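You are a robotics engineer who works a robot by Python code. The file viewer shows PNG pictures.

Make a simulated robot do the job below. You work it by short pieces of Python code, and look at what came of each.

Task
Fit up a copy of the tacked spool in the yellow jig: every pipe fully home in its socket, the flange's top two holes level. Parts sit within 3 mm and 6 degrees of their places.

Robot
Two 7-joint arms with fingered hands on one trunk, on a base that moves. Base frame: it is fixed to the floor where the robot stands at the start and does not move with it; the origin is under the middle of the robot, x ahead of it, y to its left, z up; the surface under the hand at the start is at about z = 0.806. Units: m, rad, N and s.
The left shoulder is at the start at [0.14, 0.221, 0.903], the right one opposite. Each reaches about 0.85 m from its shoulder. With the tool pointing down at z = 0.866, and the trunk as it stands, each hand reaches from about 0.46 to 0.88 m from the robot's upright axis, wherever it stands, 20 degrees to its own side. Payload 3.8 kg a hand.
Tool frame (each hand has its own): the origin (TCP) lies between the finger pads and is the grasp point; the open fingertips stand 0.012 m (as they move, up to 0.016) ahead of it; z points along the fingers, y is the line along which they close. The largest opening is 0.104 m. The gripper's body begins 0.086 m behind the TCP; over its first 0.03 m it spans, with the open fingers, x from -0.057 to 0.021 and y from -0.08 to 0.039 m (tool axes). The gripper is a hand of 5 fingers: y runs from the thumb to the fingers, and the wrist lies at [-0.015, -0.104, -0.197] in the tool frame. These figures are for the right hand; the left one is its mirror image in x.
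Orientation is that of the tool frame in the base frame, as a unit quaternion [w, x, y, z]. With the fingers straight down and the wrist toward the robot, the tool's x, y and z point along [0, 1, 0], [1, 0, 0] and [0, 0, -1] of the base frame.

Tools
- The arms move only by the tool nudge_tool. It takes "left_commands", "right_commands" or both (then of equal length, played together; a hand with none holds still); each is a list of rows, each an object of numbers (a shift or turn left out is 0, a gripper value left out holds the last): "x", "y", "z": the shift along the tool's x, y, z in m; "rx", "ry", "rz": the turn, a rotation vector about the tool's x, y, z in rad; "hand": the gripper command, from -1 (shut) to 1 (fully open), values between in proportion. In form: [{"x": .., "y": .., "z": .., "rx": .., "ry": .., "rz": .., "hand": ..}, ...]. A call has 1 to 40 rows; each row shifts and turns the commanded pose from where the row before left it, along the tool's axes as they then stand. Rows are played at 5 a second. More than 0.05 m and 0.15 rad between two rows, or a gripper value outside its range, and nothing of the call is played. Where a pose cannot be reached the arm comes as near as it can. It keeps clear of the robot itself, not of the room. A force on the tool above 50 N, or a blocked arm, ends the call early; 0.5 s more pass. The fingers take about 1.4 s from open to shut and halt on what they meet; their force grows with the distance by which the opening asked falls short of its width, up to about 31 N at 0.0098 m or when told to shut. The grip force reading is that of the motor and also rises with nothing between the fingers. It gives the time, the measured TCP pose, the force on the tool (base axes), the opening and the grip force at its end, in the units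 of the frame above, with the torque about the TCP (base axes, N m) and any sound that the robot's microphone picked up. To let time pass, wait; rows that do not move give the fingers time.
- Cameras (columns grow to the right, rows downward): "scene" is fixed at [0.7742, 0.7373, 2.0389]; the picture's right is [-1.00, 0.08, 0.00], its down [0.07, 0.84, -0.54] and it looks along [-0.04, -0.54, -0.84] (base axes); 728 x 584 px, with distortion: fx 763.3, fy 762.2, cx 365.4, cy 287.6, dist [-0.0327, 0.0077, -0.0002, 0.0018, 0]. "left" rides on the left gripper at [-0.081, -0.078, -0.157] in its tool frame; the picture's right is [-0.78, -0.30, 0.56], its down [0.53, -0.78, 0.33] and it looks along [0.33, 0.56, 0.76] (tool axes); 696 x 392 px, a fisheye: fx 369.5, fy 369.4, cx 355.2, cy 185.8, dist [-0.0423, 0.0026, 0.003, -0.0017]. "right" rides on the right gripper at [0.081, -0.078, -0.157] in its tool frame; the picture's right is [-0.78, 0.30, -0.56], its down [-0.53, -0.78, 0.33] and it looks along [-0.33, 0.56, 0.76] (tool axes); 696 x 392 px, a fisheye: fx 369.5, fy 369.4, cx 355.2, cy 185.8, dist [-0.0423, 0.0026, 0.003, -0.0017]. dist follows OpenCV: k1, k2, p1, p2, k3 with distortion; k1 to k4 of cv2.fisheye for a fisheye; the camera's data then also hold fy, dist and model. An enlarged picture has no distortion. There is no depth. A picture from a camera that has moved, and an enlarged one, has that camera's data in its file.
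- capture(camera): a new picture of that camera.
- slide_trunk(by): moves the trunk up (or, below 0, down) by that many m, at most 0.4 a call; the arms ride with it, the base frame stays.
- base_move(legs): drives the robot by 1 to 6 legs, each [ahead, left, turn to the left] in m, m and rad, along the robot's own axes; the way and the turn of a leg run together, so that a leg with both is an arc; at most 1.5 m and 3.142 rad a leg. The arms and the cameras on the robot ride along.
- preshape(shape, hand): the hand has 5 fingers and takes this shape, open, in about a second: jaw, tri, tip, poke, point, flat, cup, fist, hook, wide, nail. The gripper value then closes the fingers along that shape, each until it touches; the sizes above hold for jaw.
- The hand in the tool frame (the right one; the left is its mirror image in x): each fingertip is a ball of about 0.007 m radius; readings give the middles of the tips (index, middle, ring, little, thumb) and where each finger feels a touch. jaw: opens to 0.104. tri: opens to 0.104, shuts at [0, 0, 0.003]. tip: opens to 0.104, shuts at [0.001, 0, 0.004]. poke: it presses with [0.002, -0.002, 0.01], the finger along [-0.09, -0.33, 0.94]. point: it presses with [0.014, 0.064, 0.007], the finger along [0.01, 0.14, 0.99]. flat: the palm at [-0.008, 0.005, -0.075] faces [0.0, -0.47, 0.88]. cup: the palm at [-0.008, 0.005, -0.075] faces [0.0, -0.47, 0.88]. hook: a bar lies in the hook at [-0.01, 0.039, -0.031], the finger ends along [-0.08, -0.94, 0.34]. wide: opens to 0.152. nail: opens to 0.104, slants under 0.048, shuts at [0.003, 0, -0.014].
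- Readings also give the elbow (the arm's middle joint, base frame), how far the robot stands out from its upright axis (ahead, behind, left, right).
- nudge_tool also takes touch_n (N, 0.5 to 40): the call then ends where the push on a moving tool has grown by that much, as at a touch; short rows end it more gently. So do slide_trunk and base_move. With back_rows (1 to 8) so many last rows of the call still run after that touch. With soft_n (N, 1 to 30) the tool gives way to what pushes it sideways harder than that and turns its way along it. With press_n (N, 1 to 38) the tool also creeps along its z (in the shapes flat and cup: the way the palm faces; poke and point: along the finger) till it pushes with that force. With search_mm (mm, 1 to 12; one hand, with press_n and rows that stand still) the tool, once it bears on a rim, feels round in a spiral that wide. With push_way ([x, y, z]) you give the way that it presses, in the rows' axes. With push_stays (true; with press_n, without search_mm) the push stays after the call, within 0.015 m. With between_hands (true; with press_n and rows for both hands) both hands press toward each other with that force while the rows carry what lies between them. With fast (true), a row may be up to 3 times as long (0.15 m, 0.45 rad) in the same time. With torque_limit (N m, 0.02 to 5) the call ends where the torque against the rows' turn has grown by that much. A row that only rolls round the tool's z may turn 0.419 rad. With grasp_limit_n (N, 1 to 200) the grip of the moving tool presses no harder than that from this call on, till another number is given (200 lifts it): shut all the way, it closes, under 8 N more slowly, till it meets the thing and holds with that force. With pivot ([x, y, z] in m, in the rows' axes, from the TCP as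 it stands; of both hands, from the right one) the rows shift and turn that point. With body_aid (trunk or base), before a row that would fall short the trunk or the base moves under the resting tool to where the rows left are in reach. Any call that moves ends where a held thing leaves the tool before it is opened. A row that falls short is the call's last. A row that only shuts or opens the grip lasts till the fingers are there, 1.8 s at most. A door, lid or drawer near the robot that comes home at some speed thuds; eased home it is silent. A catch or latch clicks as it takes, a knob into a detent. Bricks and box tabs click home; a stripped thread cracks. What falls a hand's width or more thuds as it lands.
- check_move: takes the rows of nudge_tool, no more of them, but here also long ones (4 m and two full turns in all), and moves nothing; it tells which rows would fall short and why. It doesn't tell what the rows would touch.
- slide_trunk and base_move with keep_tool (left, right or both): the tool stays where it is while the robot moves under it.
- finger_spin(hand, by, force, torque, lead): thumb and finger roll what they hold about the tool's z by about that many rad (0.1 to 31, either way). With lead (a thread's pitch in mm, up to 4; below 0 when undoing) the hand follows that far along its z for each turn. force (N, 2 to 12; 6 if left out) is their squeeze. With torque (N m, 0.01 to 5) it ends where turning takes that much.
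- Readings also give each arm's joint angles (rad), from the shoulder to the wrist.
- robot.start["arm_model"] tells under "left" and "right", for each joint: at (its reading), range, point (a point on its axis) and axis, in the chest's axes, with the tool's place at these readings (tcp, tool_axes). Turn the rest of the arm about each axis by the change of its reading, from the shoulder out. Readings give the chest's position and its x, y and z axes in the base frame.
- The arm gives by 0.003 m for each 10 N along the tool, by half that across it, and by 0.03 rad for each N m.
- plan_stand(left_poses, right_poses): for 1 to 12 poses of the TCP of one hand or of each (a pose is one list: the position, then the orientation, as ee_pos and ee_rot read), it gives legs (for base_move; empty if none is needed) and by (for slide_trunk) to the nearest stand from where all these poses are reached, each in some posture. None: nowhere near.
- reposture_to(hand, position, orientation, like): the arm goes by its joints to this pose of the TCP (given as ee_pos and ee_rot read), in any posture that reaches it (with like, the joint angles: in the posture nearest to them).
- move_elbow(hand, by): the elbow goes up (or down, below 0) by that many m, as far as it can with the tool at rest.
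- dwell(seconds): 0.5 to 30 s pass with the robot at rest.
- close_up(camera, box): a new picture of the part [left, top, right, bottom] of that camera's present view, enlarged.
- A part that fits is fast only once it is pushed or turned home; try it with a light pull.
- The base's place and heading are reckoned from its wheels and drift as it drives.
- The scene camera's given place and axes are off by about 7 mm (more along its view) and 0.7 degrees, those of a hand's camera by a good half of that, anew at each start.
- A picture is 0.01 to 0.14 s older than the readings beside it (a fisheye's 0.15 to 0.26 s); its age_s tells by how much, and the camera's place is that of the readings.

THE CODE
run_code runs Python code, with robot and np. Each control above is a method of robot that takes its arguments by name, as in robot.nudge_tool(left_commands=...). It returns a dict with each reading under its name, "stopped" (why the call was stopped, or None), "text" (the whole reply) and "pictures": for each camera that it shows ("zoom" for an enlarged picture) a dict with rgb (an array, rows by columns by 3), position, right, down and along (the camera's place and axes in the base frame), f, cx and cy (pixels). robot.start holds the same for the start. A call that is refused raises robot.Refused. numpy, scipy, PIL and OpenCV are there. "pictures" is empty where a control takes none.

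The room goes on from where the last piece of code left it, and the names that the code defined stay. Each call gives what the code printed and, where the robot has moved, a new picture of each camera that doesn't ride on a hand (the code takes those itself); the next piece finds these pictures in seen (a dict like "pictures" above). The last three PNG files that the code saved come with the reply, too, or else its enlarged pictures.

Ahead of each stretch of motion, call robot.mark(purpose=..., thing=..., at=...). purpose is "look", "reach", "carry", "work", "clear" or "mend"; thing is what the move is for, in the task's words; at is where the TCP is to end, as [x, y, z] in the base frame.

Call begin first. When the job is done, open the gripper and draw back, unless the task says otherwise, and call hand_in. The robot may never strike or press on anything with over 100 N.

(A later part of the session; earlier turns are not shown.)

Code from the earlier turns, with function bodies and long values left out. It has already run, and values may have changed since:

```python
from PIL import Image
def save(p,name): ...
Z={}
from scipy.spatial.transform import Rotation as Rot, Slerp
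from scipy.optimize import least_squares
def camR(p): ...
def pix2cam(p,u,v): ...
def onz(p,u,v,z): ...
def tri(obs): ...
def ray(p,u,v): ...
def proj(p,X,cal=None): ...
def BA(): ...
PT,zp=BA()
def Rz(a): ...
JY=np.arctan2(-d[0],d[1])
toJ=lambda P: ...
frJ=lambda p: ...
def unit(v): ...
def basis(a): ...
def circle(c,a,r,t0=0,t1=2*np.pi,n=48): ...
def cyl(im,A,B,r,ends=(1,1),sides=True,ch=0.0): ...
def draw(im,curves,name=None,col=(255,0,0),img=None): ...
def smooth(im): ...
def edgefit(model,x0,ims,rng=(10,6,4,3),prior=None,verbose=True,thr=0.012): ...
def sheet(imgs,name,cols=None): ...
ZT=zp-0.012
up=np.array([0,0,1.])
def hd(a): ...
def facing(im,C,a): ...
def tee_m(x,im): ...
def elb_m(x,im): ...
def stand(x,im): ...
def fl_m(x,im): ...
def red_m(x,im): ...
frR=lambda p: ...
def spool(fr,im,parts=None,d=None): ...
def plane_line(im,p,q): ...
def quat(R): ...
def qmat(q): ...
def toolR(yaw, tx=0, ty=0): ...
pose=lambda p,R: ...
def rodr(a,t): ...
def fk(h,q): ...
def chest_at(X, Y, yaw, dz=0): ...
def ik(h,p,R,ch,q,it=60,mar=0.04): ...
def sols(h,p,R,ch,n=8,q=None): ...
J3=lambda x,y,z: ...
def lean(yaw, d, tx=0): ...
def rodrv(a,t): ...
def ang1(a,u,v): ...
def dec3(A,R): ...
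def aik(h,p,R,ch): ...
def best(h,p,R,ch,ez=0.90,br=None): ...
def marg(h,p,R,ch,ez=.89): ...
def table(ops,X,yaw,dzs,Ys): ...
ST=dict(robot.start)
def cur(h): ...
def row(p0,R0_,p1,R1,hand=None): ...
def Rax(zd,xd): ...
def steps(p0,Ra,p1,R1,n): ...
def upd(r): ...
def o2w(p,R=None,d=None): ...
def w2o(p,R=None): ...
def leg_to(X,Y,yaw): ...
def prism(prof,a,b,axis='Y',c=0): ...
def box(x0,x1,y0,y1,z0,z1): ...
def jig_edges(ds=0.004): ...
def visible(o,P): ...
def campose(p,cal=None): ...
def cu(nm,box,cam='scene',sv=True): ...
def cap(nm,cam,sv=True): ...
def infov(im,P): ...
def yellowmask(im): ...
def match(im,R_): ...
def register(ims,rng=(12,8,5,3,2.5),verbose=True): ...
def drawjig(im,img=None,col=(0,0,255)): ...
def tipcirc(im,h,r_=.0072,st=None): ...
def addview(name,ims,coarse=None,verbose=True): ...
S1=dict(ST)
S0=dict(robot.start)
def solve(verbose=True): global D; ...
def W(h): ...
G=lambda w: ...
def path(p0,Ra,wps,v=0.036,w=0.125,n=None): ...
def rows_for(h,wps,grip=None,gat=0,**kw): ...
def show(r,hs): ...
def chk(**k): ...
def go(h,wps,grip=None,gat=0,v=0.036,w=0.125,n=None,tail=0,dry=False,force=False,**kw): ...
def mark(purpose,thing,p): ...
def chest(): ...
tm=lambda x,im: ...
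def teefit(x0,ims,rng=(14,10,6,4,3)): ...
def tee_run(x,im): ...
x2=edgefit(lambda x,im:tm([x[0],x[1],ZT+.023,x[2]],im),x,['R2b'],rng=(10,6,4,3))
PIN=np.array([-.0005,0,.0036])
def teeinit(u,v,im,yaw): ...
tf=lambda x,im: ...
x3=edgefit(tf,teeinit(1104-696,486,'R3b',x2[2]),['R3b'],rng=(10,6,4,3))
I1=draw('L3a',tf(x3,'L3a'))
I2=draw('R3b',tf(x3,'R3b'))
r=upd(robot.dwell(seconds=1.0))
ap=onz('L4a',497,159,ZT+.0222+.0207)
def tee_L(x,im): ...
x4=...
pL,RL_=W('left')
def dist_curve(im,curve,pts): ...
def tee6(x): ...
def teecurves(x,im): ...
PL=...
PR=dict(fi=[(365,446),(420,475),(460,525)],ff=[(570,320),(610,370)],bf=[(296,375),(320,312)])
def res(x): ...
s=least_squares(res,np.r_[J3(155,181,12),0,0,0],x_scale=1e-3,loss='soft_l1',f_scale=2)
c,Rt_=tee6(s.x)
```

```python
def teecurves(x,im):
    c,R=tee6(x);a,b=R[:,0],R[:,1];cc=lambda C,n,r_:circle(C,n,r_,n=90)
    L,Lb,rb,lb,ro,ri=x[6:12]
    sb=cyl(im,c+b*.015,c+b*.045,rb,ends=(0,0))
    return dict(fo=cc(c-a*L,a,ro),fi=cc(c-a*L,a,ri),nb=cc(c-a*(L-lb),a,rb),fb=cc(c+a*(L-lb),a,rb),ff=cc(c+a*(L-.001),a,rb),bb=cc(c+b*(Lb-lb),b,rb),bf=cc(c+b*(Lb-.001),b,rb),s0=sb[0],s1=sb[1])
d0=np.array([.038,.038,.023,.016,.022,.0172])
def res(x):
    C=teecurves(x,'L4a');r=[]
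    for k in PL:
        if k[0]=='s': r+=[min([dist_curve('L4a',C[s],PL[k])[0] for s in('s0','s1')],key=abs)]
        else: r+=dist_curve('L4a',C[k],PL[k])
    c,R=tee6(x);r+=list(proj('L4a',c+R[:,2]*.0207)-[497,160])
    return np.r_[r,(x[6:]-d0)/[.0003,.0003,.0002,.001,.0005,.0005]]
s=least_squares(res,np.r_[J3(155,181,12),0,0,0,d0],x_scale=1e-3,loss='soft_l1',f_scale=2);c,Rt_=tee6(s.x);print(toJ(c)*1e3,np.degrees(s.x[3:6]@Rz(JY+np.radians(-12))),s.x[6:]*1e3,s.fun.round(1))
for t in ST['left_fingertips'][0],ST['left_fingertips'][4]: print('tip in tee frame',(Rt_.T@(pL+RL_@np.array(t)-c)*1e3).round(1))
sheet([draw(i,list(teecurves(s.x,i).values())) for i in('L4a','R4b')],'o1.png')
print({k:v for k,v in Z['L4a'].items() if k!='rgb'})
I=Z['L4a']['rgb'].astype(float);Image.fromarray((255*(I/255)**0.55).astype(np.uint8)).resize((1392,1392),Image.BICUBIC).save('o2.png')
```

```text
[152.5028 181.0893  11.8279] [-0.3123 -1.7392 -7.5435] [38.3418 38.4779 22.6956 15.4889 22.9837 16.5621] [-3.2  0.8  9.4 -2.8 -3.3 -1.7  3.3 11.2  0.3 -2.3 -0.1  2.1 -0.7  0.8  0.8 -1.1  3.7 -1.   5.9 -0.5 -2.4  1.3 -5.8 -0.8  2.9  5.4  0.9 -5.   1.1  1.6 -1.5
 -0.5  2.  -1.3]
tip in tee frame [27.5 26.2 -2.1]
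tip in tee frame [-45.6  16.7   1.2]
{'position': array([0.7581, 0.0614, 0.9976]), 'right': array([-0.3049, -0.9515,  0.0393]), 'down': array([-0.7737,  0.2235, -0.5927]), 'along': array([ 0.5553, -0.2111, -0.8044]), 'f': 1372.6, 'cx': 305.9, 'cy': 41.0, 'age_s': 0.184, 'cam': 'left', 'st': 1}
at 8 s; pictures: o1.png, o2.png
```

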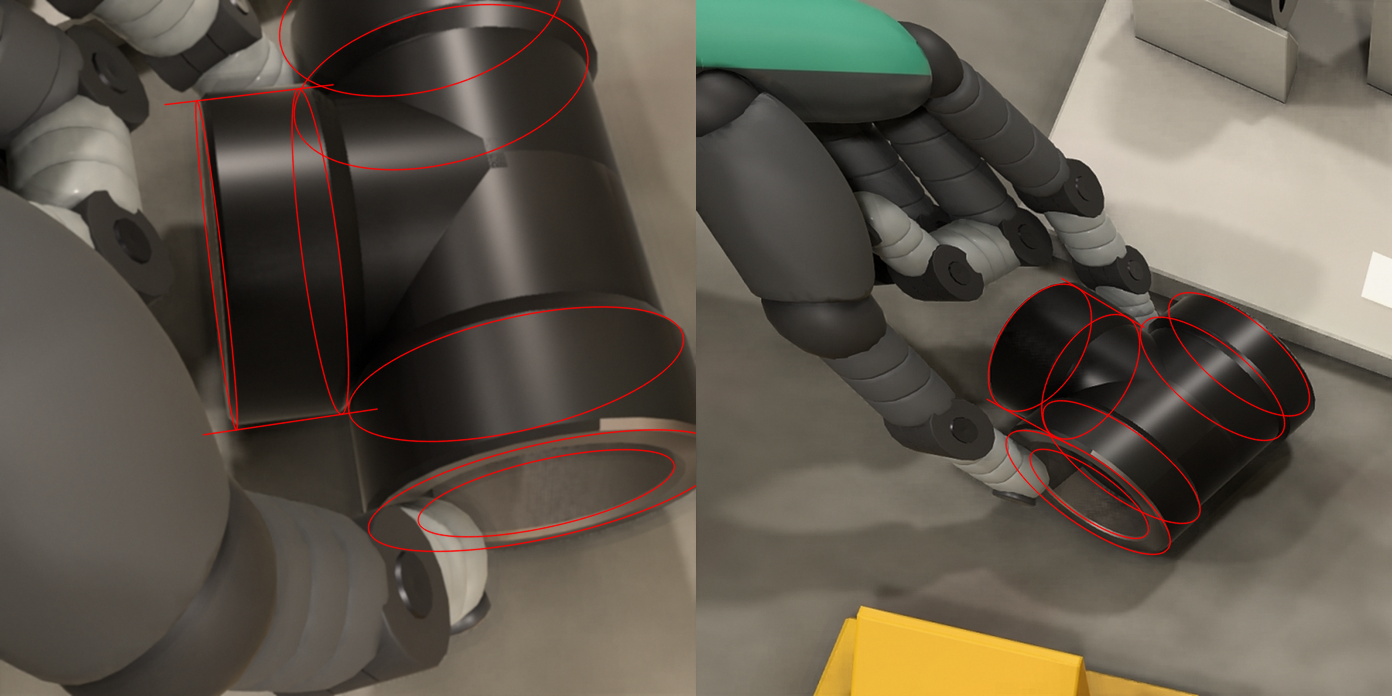

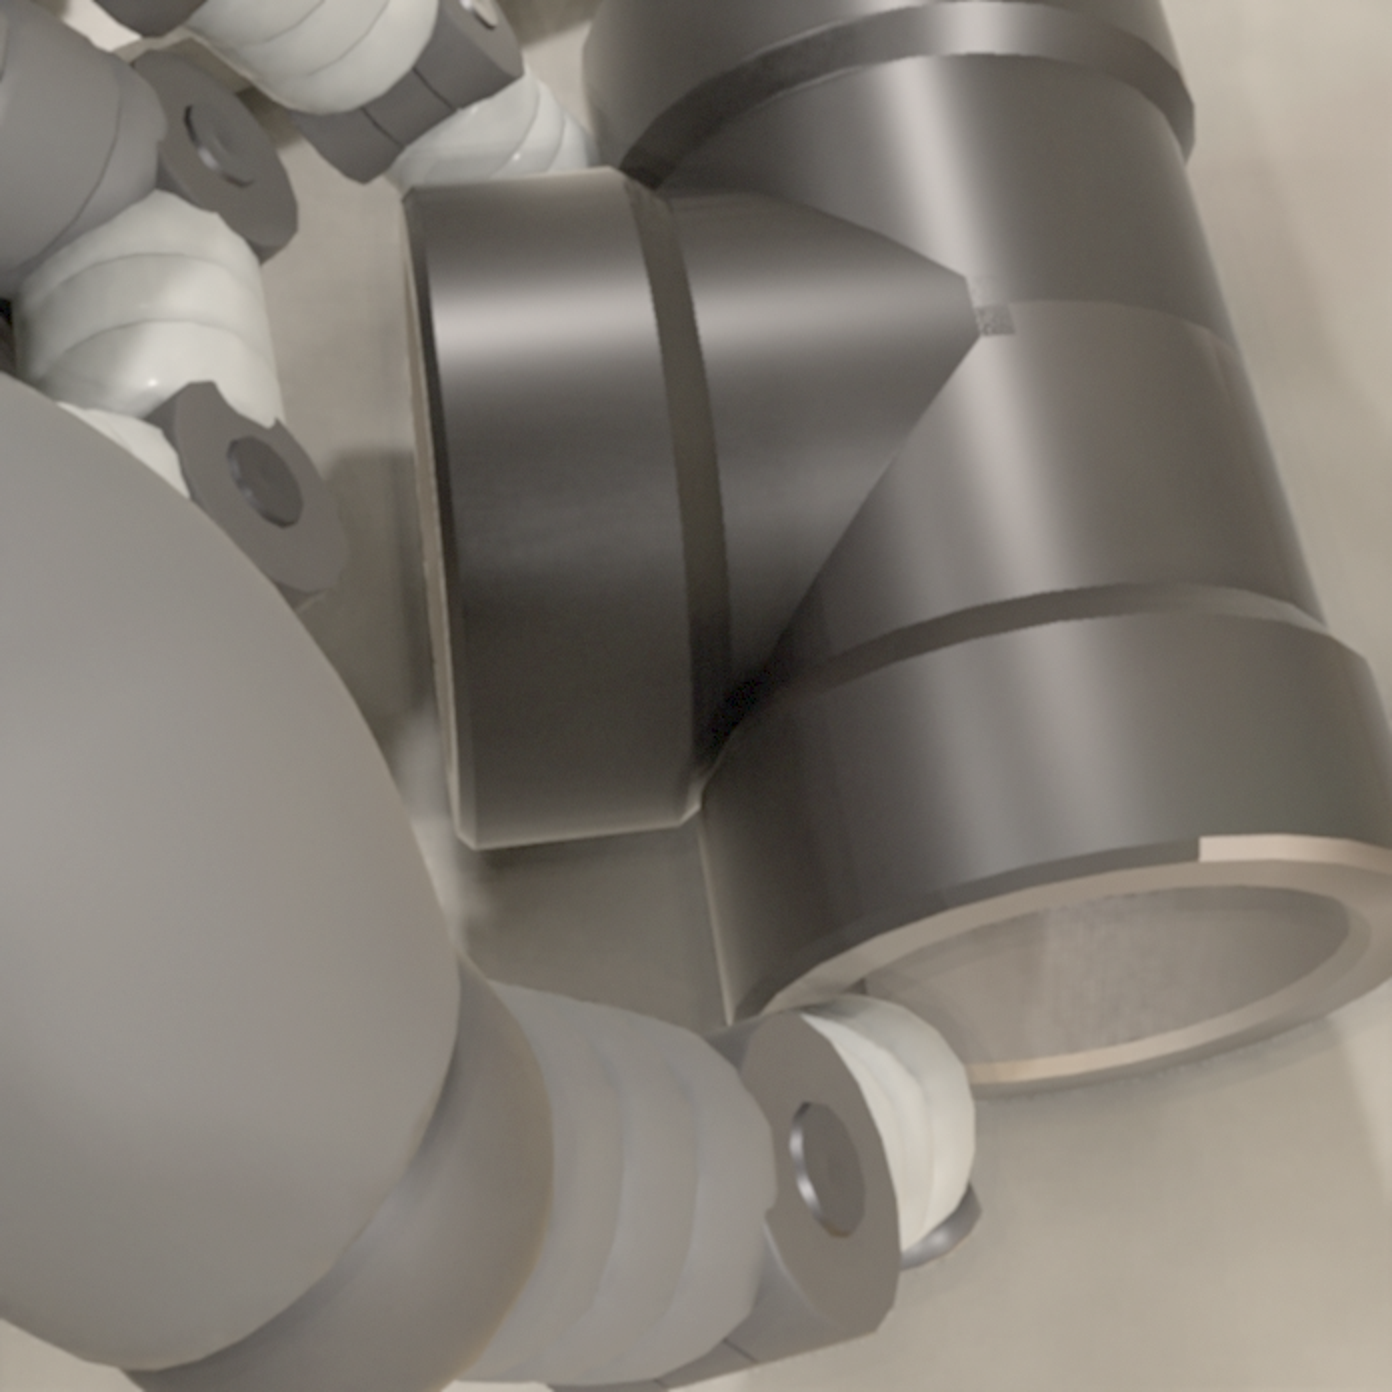

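```python
tyaw=-18.5;ta=hd(JY+np.radians(tyaw));tb=hd(JY+np.radians(tyaw+90));TC=J3(152.8,181.0,11.2)
Rg=lean(tyaw,38);pg=TC+tb*.0325-Rg@PIN
mark('mend','tee',pg)
p0,Ra=W('left')
r=go('left',[(p0+tb*.002,Ra),(pg-ta*.006,Rg),(pg,Rg)],grip=.070,n=6)
cu('L5a',[280,175,450,345],'left',0);cu('R5b',[65,15,155,100],'right',0);Z['R5b']['true']=Z['R2a']['true']
gam=lambda I,g=.6:(255*(I/255.)**g).astype(np.uint8)
sheet([gam(draw('L5a',tipcirc('L5a','left'),col=(0,255,0),img=draw('L5a',list(teecurves(s.x,'L5a').values())))),gam(draw('R5b',list(teecurves(s.x,'R5b').values())))],'o1.png')
```

```text
t 10.8 stopped None
left J [164.4 211.9  15.8] y [ 0.952 -0.307 -0.   ] z [-0.19  -0.587 -0.787] F [-0.3  0.8 -0.4] M [-0.02 -0.01  0.02] open 0.0727 gf 0.0
   q [2.131, 0.902, -1.492, 1.655, 1.445, -0.838, 1.159] elbow [-46. 662. 117.] 
   tips [[-0.1, 41.5, 4.2], [9.2, -4.0, -46.8], [23.4, -7.0, -55.4], [35.3, -7.8, -61.2], [0.8, -42.5, 2.6]]
  > left joints allow a turn about the tool's z of: [1.92, -1.92]
   err [ 0.4 -2.4  2.1] rot [-0.12  0.04  0.59]
at 11 s; pictures: scene, o1.png
```

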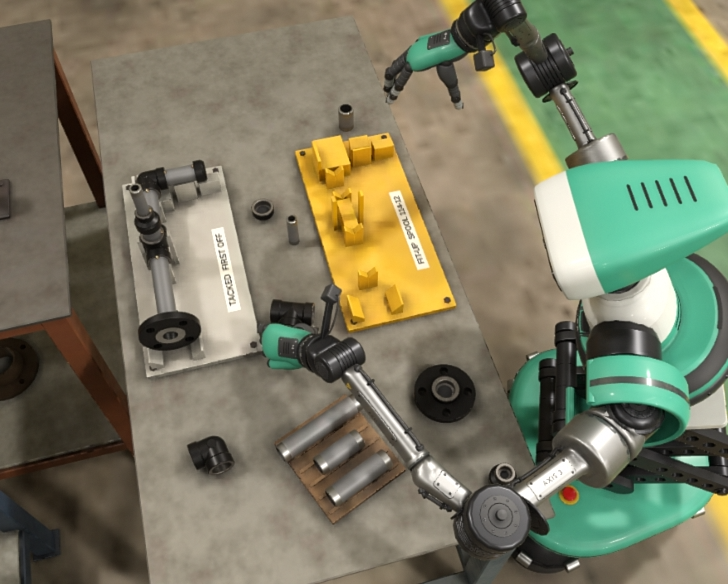

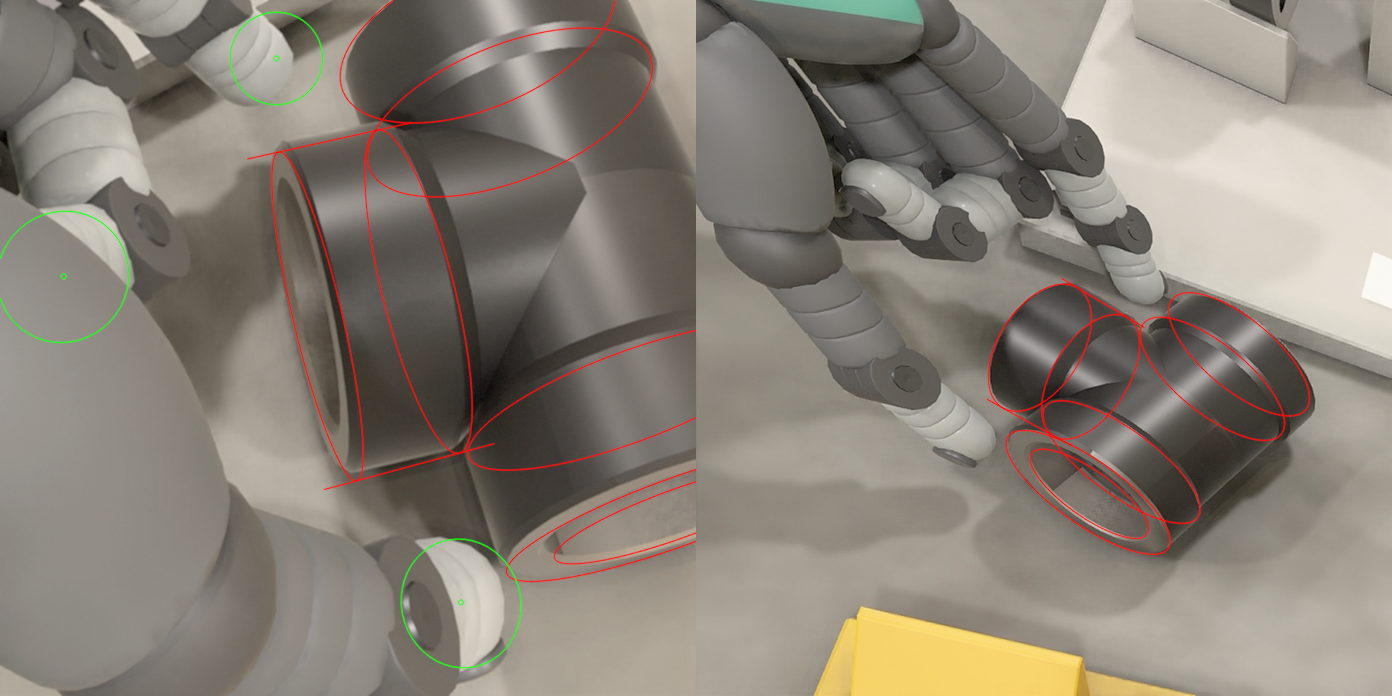

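```python
r=robot.capture(camera='left');print(r.keys(),r['text'])
MNT={}
for h,im in(('left','left0'),('right','right0')):
    p,R=np.array(S0[h+'_ee_pos']),qmat(S0[h+'_ee_rot']);MNT[h]=(R.T@(Z[im]['position']-p),R.T@camR(Z[im]));print(h,MNT[h])
for h,im in(('left','L1'),('right','R1'),('left','Lt1'),('right','Rt1')):
    p,R=np.array(S1[h+'_ee_pos']),qmat(S1[h+'_ee_rot']);print(h,R.T@(Z[im]['position']-p),np.degrees(Rot.from_matrix(R.T@camR(Z[im])@MNT[h][1].T).as_rotvec()))
def tcp_from(p,h):
    R=camR(p)@MNT[h][1].T;return np.array(p['position'])-R@MNT[h][0],R
print(tcp_from(r['pictures']['left'],'left')[0],tcp_from(Z['L5a'],'left')[0],ST['left_ee_pos'],w2o(pg))
```

```text
dict_keys(['stopped', 'text', 'taken', 'pictures']) taken
left (array([-0.0823, -0.0777, -0.1565]), array([[-0.7761,  0.5355,  0.333 ],
       [-0.2974, -0.7765,  0.5555],
       [ 0.5561,  0.3321,  0.7619]]))
right (array([ 0.0825, -0.0786, -0.1565]), array([[-0.7765, -0.5346, -0.3336],
       [ 0.2943, -0.7758,  0.5581],
       [-0.5572,  0.3351,  0.7598]]))
left [-0.0821 -0.0768 -0.157 ] [-0.0609 -0.0867 -0.0711]
right [ 0.0805 -0.0789 -0.1578] [0.0567 0.0308 0.0255]
left [-0.0821 -0.0768 -0.157 ] [-0.0609 -0.0867 -0.0711]
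right [ 0.0805 -0.0789 -0.1578] [0.0567 0.0308 0.0255]
[0.8463 0.0403 0.8253] [0.8463 0.0403 0.8253] [0.8458, 0.0373, 0.8265] [0.8449 0.0395 0.8244]
at 11 s; pictures: none, as the robot has not moved
```

```python
def orth(M): U,_,V=np.linalg.svd(M);return U@V
ML=orth(np.array([[-0.7763,0.5352,0.3333],[-0.2968,-0.7764,0.556],[0.5562,0.3328,0.7615]]));Mx=np.diag([-1.,1,1])
MNT=dict(left=(np.array([-.0813,-.078,-.157]),ML),right=(np.array([.0813,-.078,-.157]),Mx@ML@Mx))
for S_,ims in((S0,('left0','right0')),(S1,('L1','R1'))):
    for h,im in zip(('left','right'),ims):
        p,R=tcp_from(Z[im],h);S_[h+'_ee_pos']=p;S_[h+'_ee_rot']=quat(R)
solve()
def cur(h):
    p=robot.capture(camera=h)['pictures'][h];return tcp_from(p,h)
def tipcirc(im,h,r_=.0065):
    p,R=W(h);o,_=campose(Z[im]);out=[]
    for t in ST[h+'_fingertips']:
        c=p+R@np.array(t);out+=[circle(c,c-o,r_),c[None]]
    return out
def grip(h,w,n=1,**kw):
    r=upd(robot.nudge_tool(**{h+'_commands':[{'hand':G(w)}]+[{'x':0.}]*(n-1)},**kw));show(r,[h]);return r
pL,RL_=W('left');print('pinch in tee frame',Rz(JY+np.radians(tyaw)).T@(pL+RL_@PIN-TC)*1e3)
mark('reach','tee',pg)
r=grip('left',.034)
cu('L6a',[280,175,450,345],'left',0);cu('R6b',[65,15,155,100],'right',0);Z['R6b']['true']=Z['R2a']['true']
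sheet([gam(draw('L6a',tipcirc('L6a','left'),col=(0,255,0),img=draw('L6a',list(teecurves(s.x,'L6a').values())))),gam(draw('R6b',list(teecurves(s.x,'R6b').values())))],'o1.png')
```

```text
chi2 44.2 60 back -0.22
left [-1.2  0.2  2.5  1.7 -1.8  3.1] +- [0.7 0.7 1.  1.8 1.7 1.6]
right [-1.8 -2.5  1.   0.7  6.5  1.5] +- [0.8 0.7 1.  2.3 2.1 1.6]
stand 1 [ 0.1 -0.6  0.6  0.2] +- [0.5 0.6 1.  1.5]
last view noise [ 0.1 -0.6  0.1 -0.9 -0.4 -0.4]
pinch in tee frame [ 1.0074 33.6379  1.196 ]
t 13.1 stopped None
left J [165.4 215.2  15. ] y [ 0.952 -0.305  0.001] z [-0.186 -0.586 -0.789] F [0.8 0.3 1.6] M [-0.04 -0.05  0.06] open 0.0357 gf 8.1
   q [2.131, 0.902, -1.492, 1.656, 1.443, -0.836, 1.159] elbow [-48. 662. 115.] 
   tips [[0.2, 24.4, 3.7], [9.3, -3.1, -58.1], [24.7, -6.1, -65.0], [36.8, -6.0, -69.6], [0.0, -30.8, 3.4]]
  > left_mean force: [0.36, -0.02, -0.08]
  > left_touch: [[0.0009, 0.0197, 0.0042], -, -, -, [0.0001, -0.0254, 0.0026]]
  > right_mean force: [0.04, 0.06, 0.07]
  > left joints allow a turn about the tool's z of: [1.92, -1.92]
at 13 s; pictures: scene, o1.png
```

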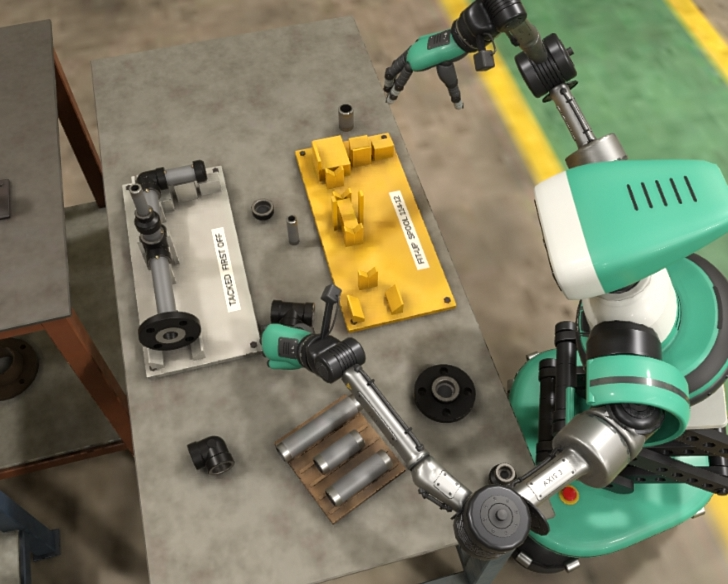

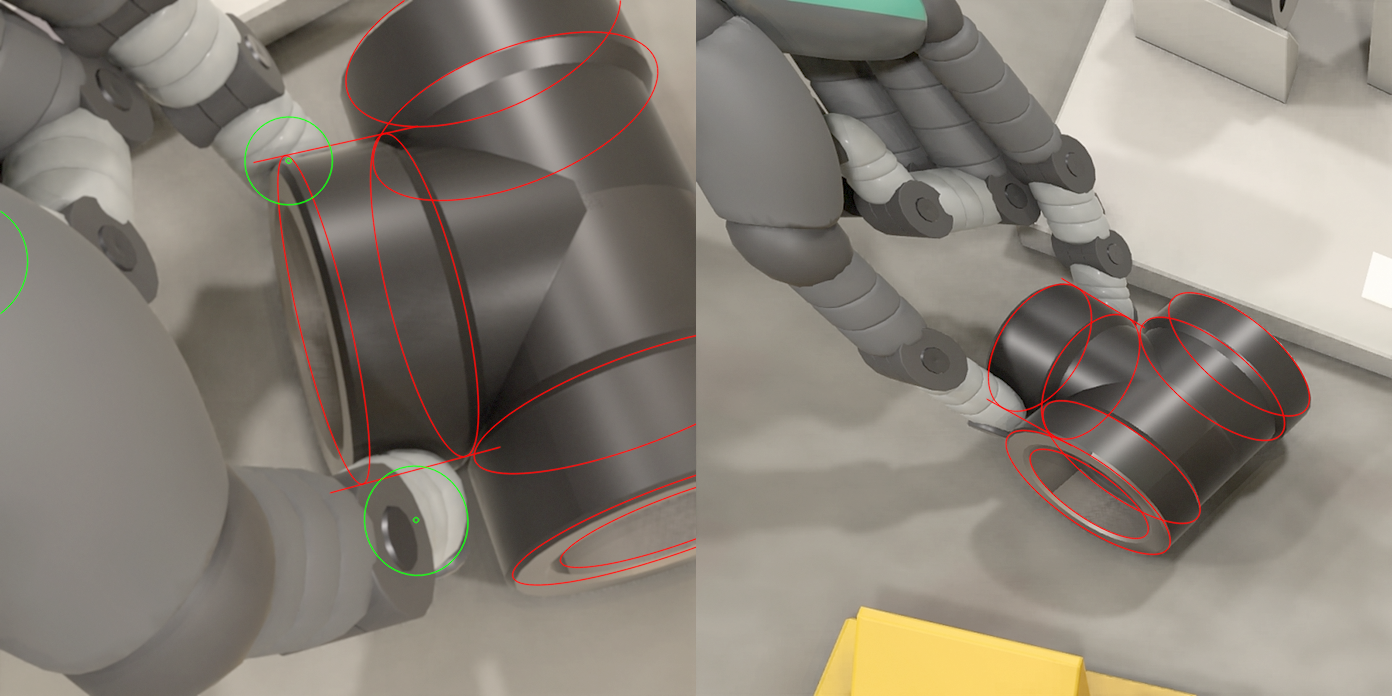

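```python
def vis_arc(im,C,a,r_,n=24,m=.25):
    o,_=campose(Z[im]);e1,e2=basis(a);v=o-C;t=np.arctan2(v@e2,v@e1);h=np.arccos(min(1,r_/np.hypot(v@e1,v@e2)))
    return circle(C,a,r_,t-h+m,t+h-m,n)
def tee_full(c,R,im,face=None):
    o=[]
    for k,a in enumerate((R[:,0],-R[:,0],R[:,1])):
        o+=cyl(im,c+a*.0225,c+a*.037,.023,ends=(0,0))+[vis_arc(im,c+a*.0222,a,.023),vis_arc(im,c+a*.037,a,.023)]
        if face[k]: o+=[circle(c+a*.038,a,.0180,n=32),circle(c+a*.038,a,.022,n=32)]
    return o
def fit_tee(c0,R0_,ims,rng=(12,8,5,3)):
    fc={im:[facing(im,c0+a*.038,a) and abs(unit(campose(Z[im])[0]-c0-a*.038)@a)>.12 for a in(R0_[:,0],-R0_[:,0],R0_[:,1])] for im in ims}
    m=lambda x,im:tee_full(c0+x[:3],Rot.from_rotvec(x[3:]).as_matrix()@R0_,im,fc[im])
    x=edgefit(m,np.zeros(6)+1e-5,ims,rng=rng,prior=lambda x:np.r_[x[:3]/.003,x[3:]/.1])
    return c0+x[:3],Rot.from_rotvec(x[3:]).as_matrix()@R0_,[gam(draw(im,m(x,im))) for im in ims]
c,Rt_,I=fit_tee(J3(151,181.5,11.5),Rz(JY+np.radians(-18.5)),['L6a','R6b']);print(toJ(c)*1e3,Rz(JY).T@Rt_)
pL,RL_=W('left')
for t in ([0.0009, 0.0197, 0.0042],[0.0001, -0.0254, 0.0026]): print('contact in tee frame',(Rt_.T@(pL+RL_@np.array(t)-c)*1e3).round(1))
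sheet(I,'o1.png')
```

```text
edgefit n 524 med 1.09 inl 0.59
[152.1681 181.6247  10.281 ] [[ 0.9431  0.3325 -0.0013]
 [-0.3325  0.9431 -0.0023]
 [ 0.0005  0.0026  1.    ]]
contact in tee frame [21.1 34.8  0.7]
contact in tee frame [-24.   33.9   2.5]
at 13 s; pictures: o1.png
```

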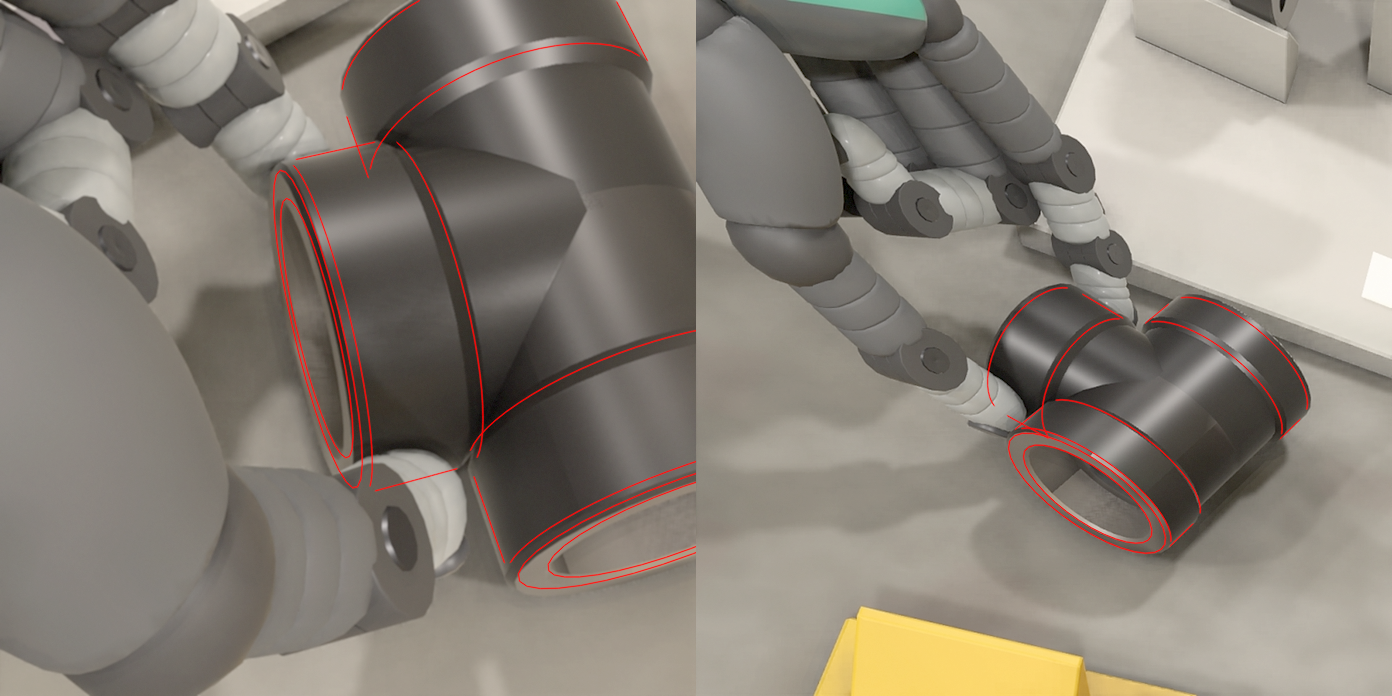

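```python
TC=c.copy();tb=Rt_[:,1]*[1,1,0];ta=Rt_[:,0]*[1,1,0]
p0,Ra=W('left');p1=p0-tb*.0035-up*.001+ta*.001
mark('mend','tee',p1)
rw=[{'hand':G(.050)},row(p0,Ra,p1,Ra),{'x':0.},{'hand':-1.}]
r=upd(robot.nudge_tool(left_commands=rw));show(r,['left'])
cu('L7a',[280,175,450,345],'left',0);cu('R7b',[65,15,155,100],'right',0);Z['R7b']['true']=Z['R2a']['true']
c,Rt_,I=fit_tee(c,Rt_,['L7a','R7b']);print(toJ(c)*1e3,Rz(JY).T@Rt_)
pL,RL_=W('left')
for t in ST['left_fingertips'][0],ST['left_fingertips'][4]: print('tip in tee frame',(Rt_.T@(pL+RL_@np.array(t)-c)*1e3).round(1))
sheet(I,'o1.png')
```

```text
t 16.1 stopped None
left J [164.8 211.1  11.9] y [ 0.952 -0.306 -0.002] z [-0.189 -0.585 -0.789] F [-0.9  0.2  0. ] M [ 0.02 -0.02 -0.08] open 0.035 gf 14.0
   q [2.128, 0.89, -1.494, 1.649, 1.438, -0.836, 1.166] elbow [-45. 657. 114.] 
   tips [[0.2, 24.4, 3.7], [8.0, -4.1, -53.4], [23.8, -7.5, -60.6], [36.8, -6.7, -66.4], [1.3, -29.2, 3.7]]
  > left_mean force: [-0.11, 0.16, -0.06]
  > left_touch: [[-0.0001, 0.0204, 0.0035], -, -, -, [-0.0001, -0.025, 0.003]]
  > right_mean force: [-0.06, 0.14, 0.03]
  > left joints allow a turn about the tool's z of: [1.92, -1.92]
  edgefit n 562 med 1.39 inl 0.52
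[152.9167 180.2271  11.7286] [[ 0.9372  0.347  -0.034 ]
 [-0.3453  0.9373  0.0483]
 [ 0.0486 -0.0336  0.9983]]
tip in tee frame [24.8 32.1 -3.1]
tip in tee frame [-28.8  30.7  -1.1]
at 16 s; pictures: scene, o1.png
```

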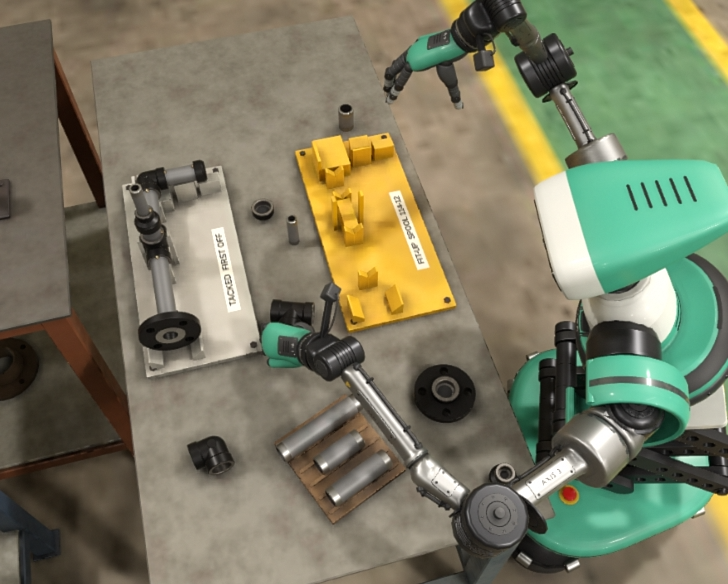

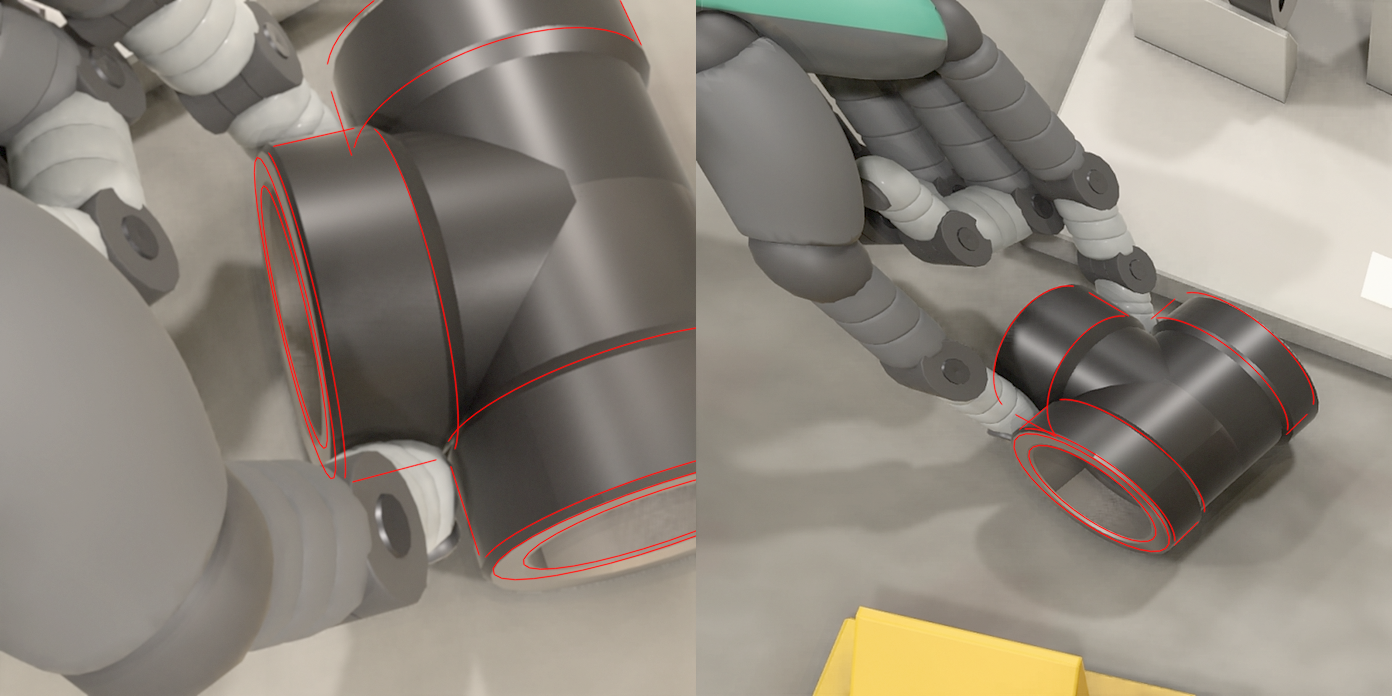

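```python
def go2(wl,wr,gl=None,gr=None,v=.036,w=.125,dry=False,**kw):
    n=max(len(rows_for('left',wl,v=v,w=w)[0]),len(rows_for('right',wr,v=v,w=w)[0]))
    a,_=rows_for('left',wl,gl,1,v=v,w=w,n=n);b,_=rows_for('right',wr,gr,1,v=v,w=w,n=n)
    t=chk(left_commands=a,right_commands=b)
    if dry or not t.startswith('every row'): print('CHECK',len(a),t);return None
    r=upd(robot.nudge_tool(left_commands=a,right_commands=b,**kw));show(r,['left','right']);return r
def rel(h,c,R):  # object pose in the tool frame
    p,Rt=W(h);return Rt.T@(c-p),Rt.T@R
def hold(T,c,R):  # tool pose that puts the held object at c,R
    Rt=R@T[1].T;return c-Rt@T[0],Rt
def teeR(yaw,roll): return Rz(JY+np.radians(yaw))@Rot.from_euler('x',np.radians(roll)).as_matrix()
TT=rel('left',J3(152.6,180.4,10.6),teeR(-19.5,0));print(TT)
wl=[hold(TT,J3(150,174,12),teeR(-24,15)),hold(TT,J3(143,163,12.5),teeR(-38,42)),hold(TT,J3(135,155,16),teeR(-52,66)),hold(TT,J3(105,115,85),teeR(-72,86)),hold(TT,J3(40,40,135),teeR(-86,90)),hold(TT,J3(0,0,128),teeR(-90,90))]
for p,R in wl: print(toJ(p)*1e3,'cam',(toJ(p+R@np.array([-.1,-.078,-.16]))*1e3).round(),marg('left',p,R,chest()))
wr=[(J3(-130,-190,200),toolR(-5))]
mark('carry','tee',wl[-1][0])
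r=go2(wl,wr,w=.11)
cap('L8','left');cap('R8','right')
```

```text
(array([-0.0252, -0.0022,  0.0213]), array([[-0.0241,  0.7882, -0.615 ],
       [ 0.9996,  0.0293, -0.0015],
       [ 0.0168, -0.6147, -0.7885]]))
[164.0008 202.3472  21.7932] cam [ 80. 205. 208.] 0.8489939234554349
[158.5856 180.9013  35.5679] cam [ 27. 140. 187.] 0.6770778460962958
[145.4451 161.561   46.714 ] cam [-32. 122. 139.] 0.6195635171275211
[106.3647 114.118  118.0583] cam [-95. 131. 148.] 0.6096214794158443
[ 38.8079  38.6531 168.0493] cam [-154.  104.  185.] 0.5235575682381537
[ -1.2831  -1.2605 161.0493] cam [-189.   77.  178.] 0.42227000305825957
CHECK 23 right hand would fall short: row 19, 20, 21, 22, 23 (row 19: joint 7 at its end (1 is at the shoulder); short by 0.007 m and 0.017 rad; another posture of the arm reaches the last pose; with body_aid the robot looks for a place from which the rows are in reach)
at 16 s; pictures: scene, L8.png, R8.png
```

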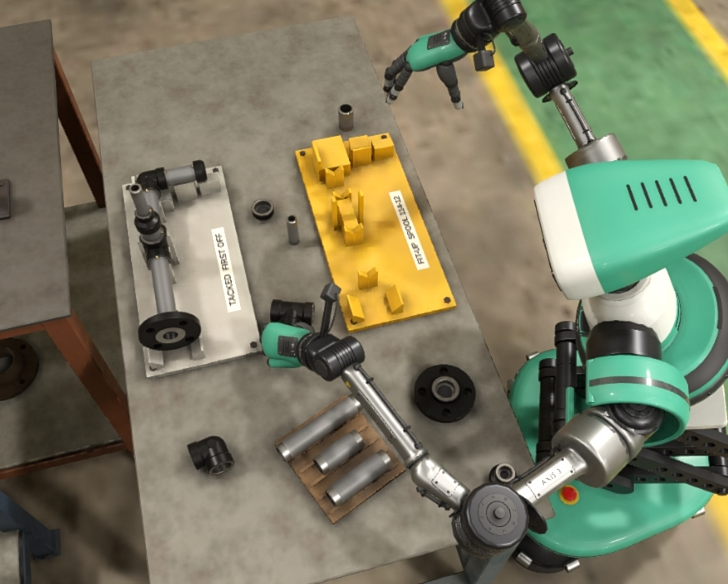

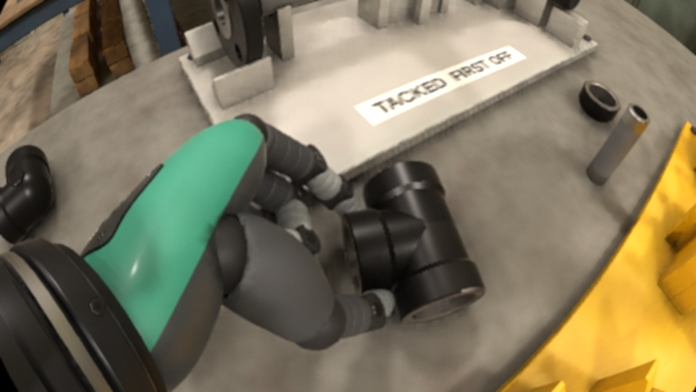

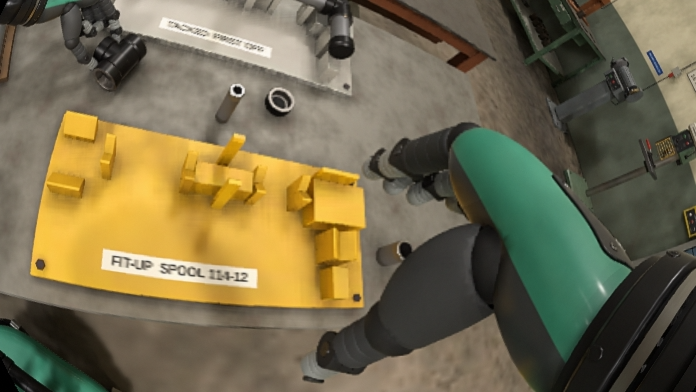

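```python
for P,yaw,d in[((-130,-190,200),-24,0),((-150,-170,220),-24,0),((-150,-170,220),-10,-15),((-130,-150,240),-10,-10),((-150,-170,200),10,0),((-170,-140,200),0,-10),((-130,-170,200),-24,-15)]:
    wr=[(J3(*P),lean(yaw,d))];print(P,yaw,d,end=' ');go2(wl,wr,w=.11,dry=True)
```

```text
(-130, -190, 200) -24 0 CHECK 23 every row is in reach
(-150, -170, 220) -24 0 CHECK 23 every row is in reach
(-150, -170, 220) -10 -15 CHECK 23 every row is in reach
(-130, -150, 240) -10 -10 CHECK 23 every row is in reach
(-150, -170, 200) 10 0 CHECK 23 right hand would fall short: row 16, 17, 18, 19, 20, 21, 22 (row 16: joint 7 at its end (1 is at the shoulder); short by 0.007 m and 0.035 rad; another posture of the arm reaches the last pose; with body_aid the robot looks for a place from which the rows are in reach)
(-170, -140, 200) 0 -10 CHECK 23 right hand would fall short: row 22 (row 22: joint 7 at its end (1 is at the shoulder); short by 0.004 m and 0.017 rad; another posture of the arm reaches the last pose; with body_aid the robot looks for a place from which the rows are in reach)
(-130, -170, 200) -24 -15 CHECK 23 every row is in reach
at 16 s; pictures: scene
```

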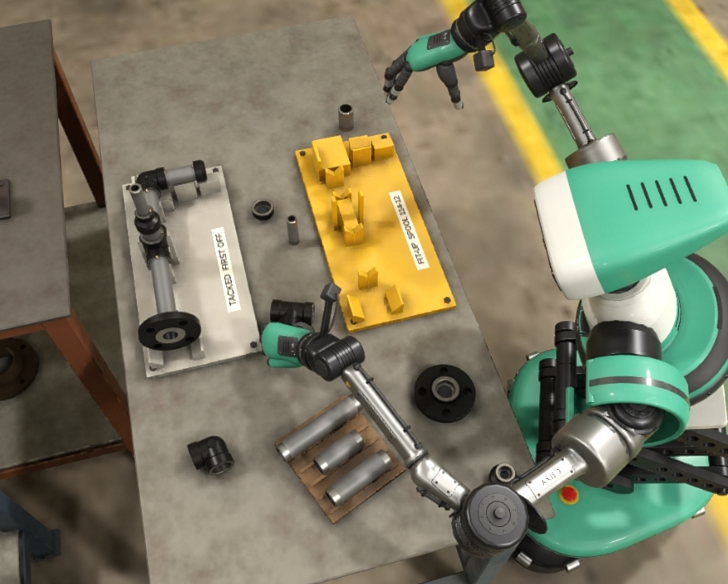

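```python
def camview(h,p,R,P):
    o=p+R@MNT[h][0];Rc=R@MNT[h][1];q=dict(Z[h+'0']);q['true']=(o,Rc);return proj(q,P).round()
wr=[(J3(-140,-150,220),lean(-10,-10))]
print(camview('right',*wr[0],np.array([J3(0,0,60),J3(0,0,166),J3(0,200,60)])))
mark('carry','tee',wl[-1][0])
r=go2(wl,wr,w=.11)
cap('L8','left');cap('R8','right')
```

```text
[[180. 123.]
 [186.  52.]
 [ 44.  74.]]
t 21.8 stopped None
left J [ -2.4  -2.9 161. ] y [ 0.001 -1.     0.029] z [ 0.786 -0.017 -0.618] F [-0.5  0.8 -4.1] M [-0.01  0.01  0.  ] open 0.0325 gf 30.8
   q [2.615, 0.017, -1.602, 1.384, 1.157, -1.14, 0.106] elbow [-101.  430.  249.] 
   tips [[0.2, 24.4, 3.7], [8.5, -2.0, -59.0], [25.1, -3.8, -65.5], [36.2, -6.1, -70.2], [0.3, -29.5, 2.5]]
right J [-138.1 -150.1  220.4] y [ 0.985 -0.174  0.001] z [ 0.03   0.167 -0.986] F [0.4 0.3 0.3] M [-0.01 -0.01 -0.02] open 0.1036 gf 0.1
   q [2.412, 1.079, -1.049, 1.372, -1.473, 1.763, -2.936] elbow [-462. -136.  165.] 
   tips [[5.5, 58.8, 2.6], [-10.6, 59.0, 4.5], [-27.3, 58.9, -0.3], [-42.6, 56.6, -18.7], [-0.6, -59.2, 1.8]]
  > left_touch: [[0.0, 0.0196, 0.0041], -, -, -, [0.0002, -0.0241, 0.0035]]
  > left joints allow a turn about the tool's z of: [1.047, -1.571]
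  > right joints allow a turn about the tool's z of: [1.222, 0.0]
at 22 s; pictures: scene, L8.png, R8.png
```

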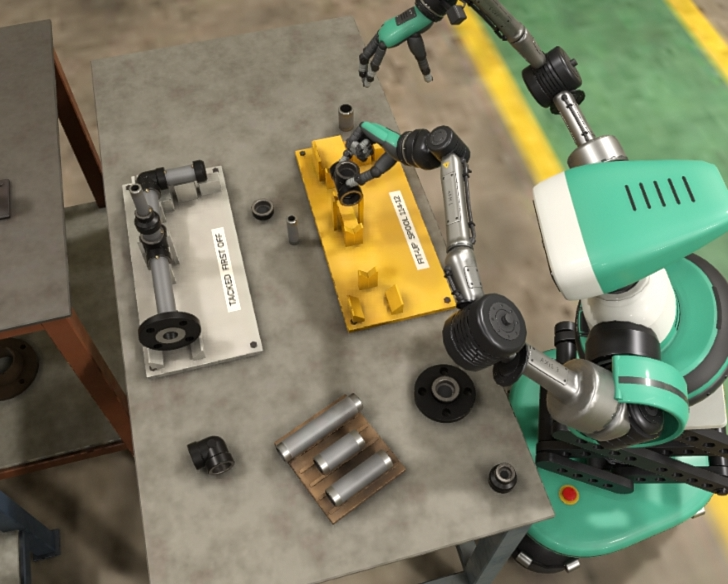

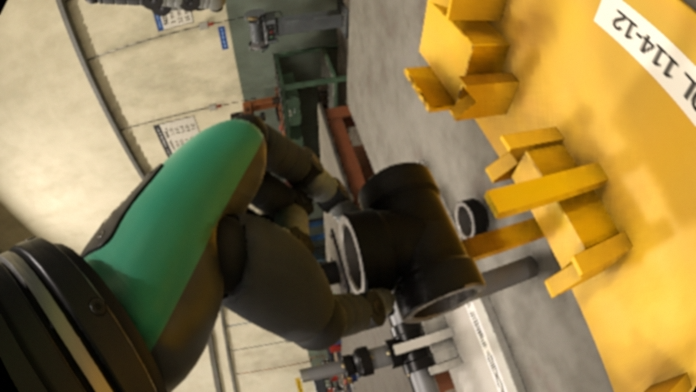

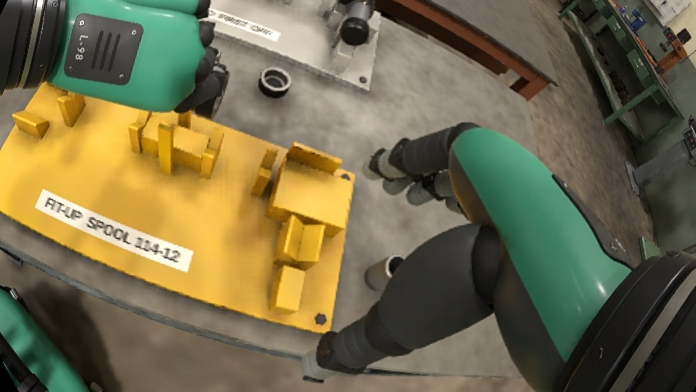

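```python
cu('L8a',[325,150,505,330],'left',0);cu('L8b',[470,110,650,310],'left',0);cu('L8c',[390,0,600,150],'left',0);cu('S8',[300,145,420,241],'scene',0);cu('R8a',[120,90,370,330],'right',0)
addview('L8',['L8b','L8c'],'L8');addview('R8',['R8a'],'R8');solve()
print('cam by readings vs by jig',(Z['L8b']['true'][0]-campose(Z['L8a'])[0])@Rz(JY)*1e3)
pL,RL_=W('left')
c,Rt_,I=fit_tee(pL+RL_@TT[0],RL_@TT[1],['L8a','S8'],rng=(16,12,8,5,3));print(toJ(c)*1e3,Rz(JY).T@Rt_)
sheet(I,'o1.png');sheet([drawjig('L8b'),drawjig('L8c')],'o2.png')
```

```text
['L8b', 'L8c'] n 878 med 0.51 shift mm [-2.   0.4 -0.4] rot deg [-0.08 -0.4  -0.06]
['R8a'] n 910 med 0.53 shift mm [-1.7 -0.2 -0.4] rot deg [ 0.1  -0.28  0.07]
chi2 58.8 72 back 0.15
left [-1.3  0.1  1.8  1.8 -2.7  2.9] +- [0.6 0.5 0.8 1.6 1.5 1.4]
right [-1.5 -2.5  0.8  0.8  6.5  1.4] +- [0.7 0.7 0.8 2.1 2.  1.5]
stand 1 [-0.2 -1.  -0.1 -0.7] +- [0.5 0.5 0.7 1.3]
last view noise [-0.4 -1.5 -0.7 -1.7  1.2 -1.2]
cam by readings vs by jig [-0.3211  0.559  -0.4155]
  edgefit n 696 med 1.11 inl 0.61
[  1.4207  -2.8099 127.0598] [[ 0.0099 -0.0473 -0.9988]
 [-0.9998  0.0176 -0.0108]
 [ 0.0181  0.9987 -0.0471]]
at 22 s; pictures: o1.png, o2.png
```

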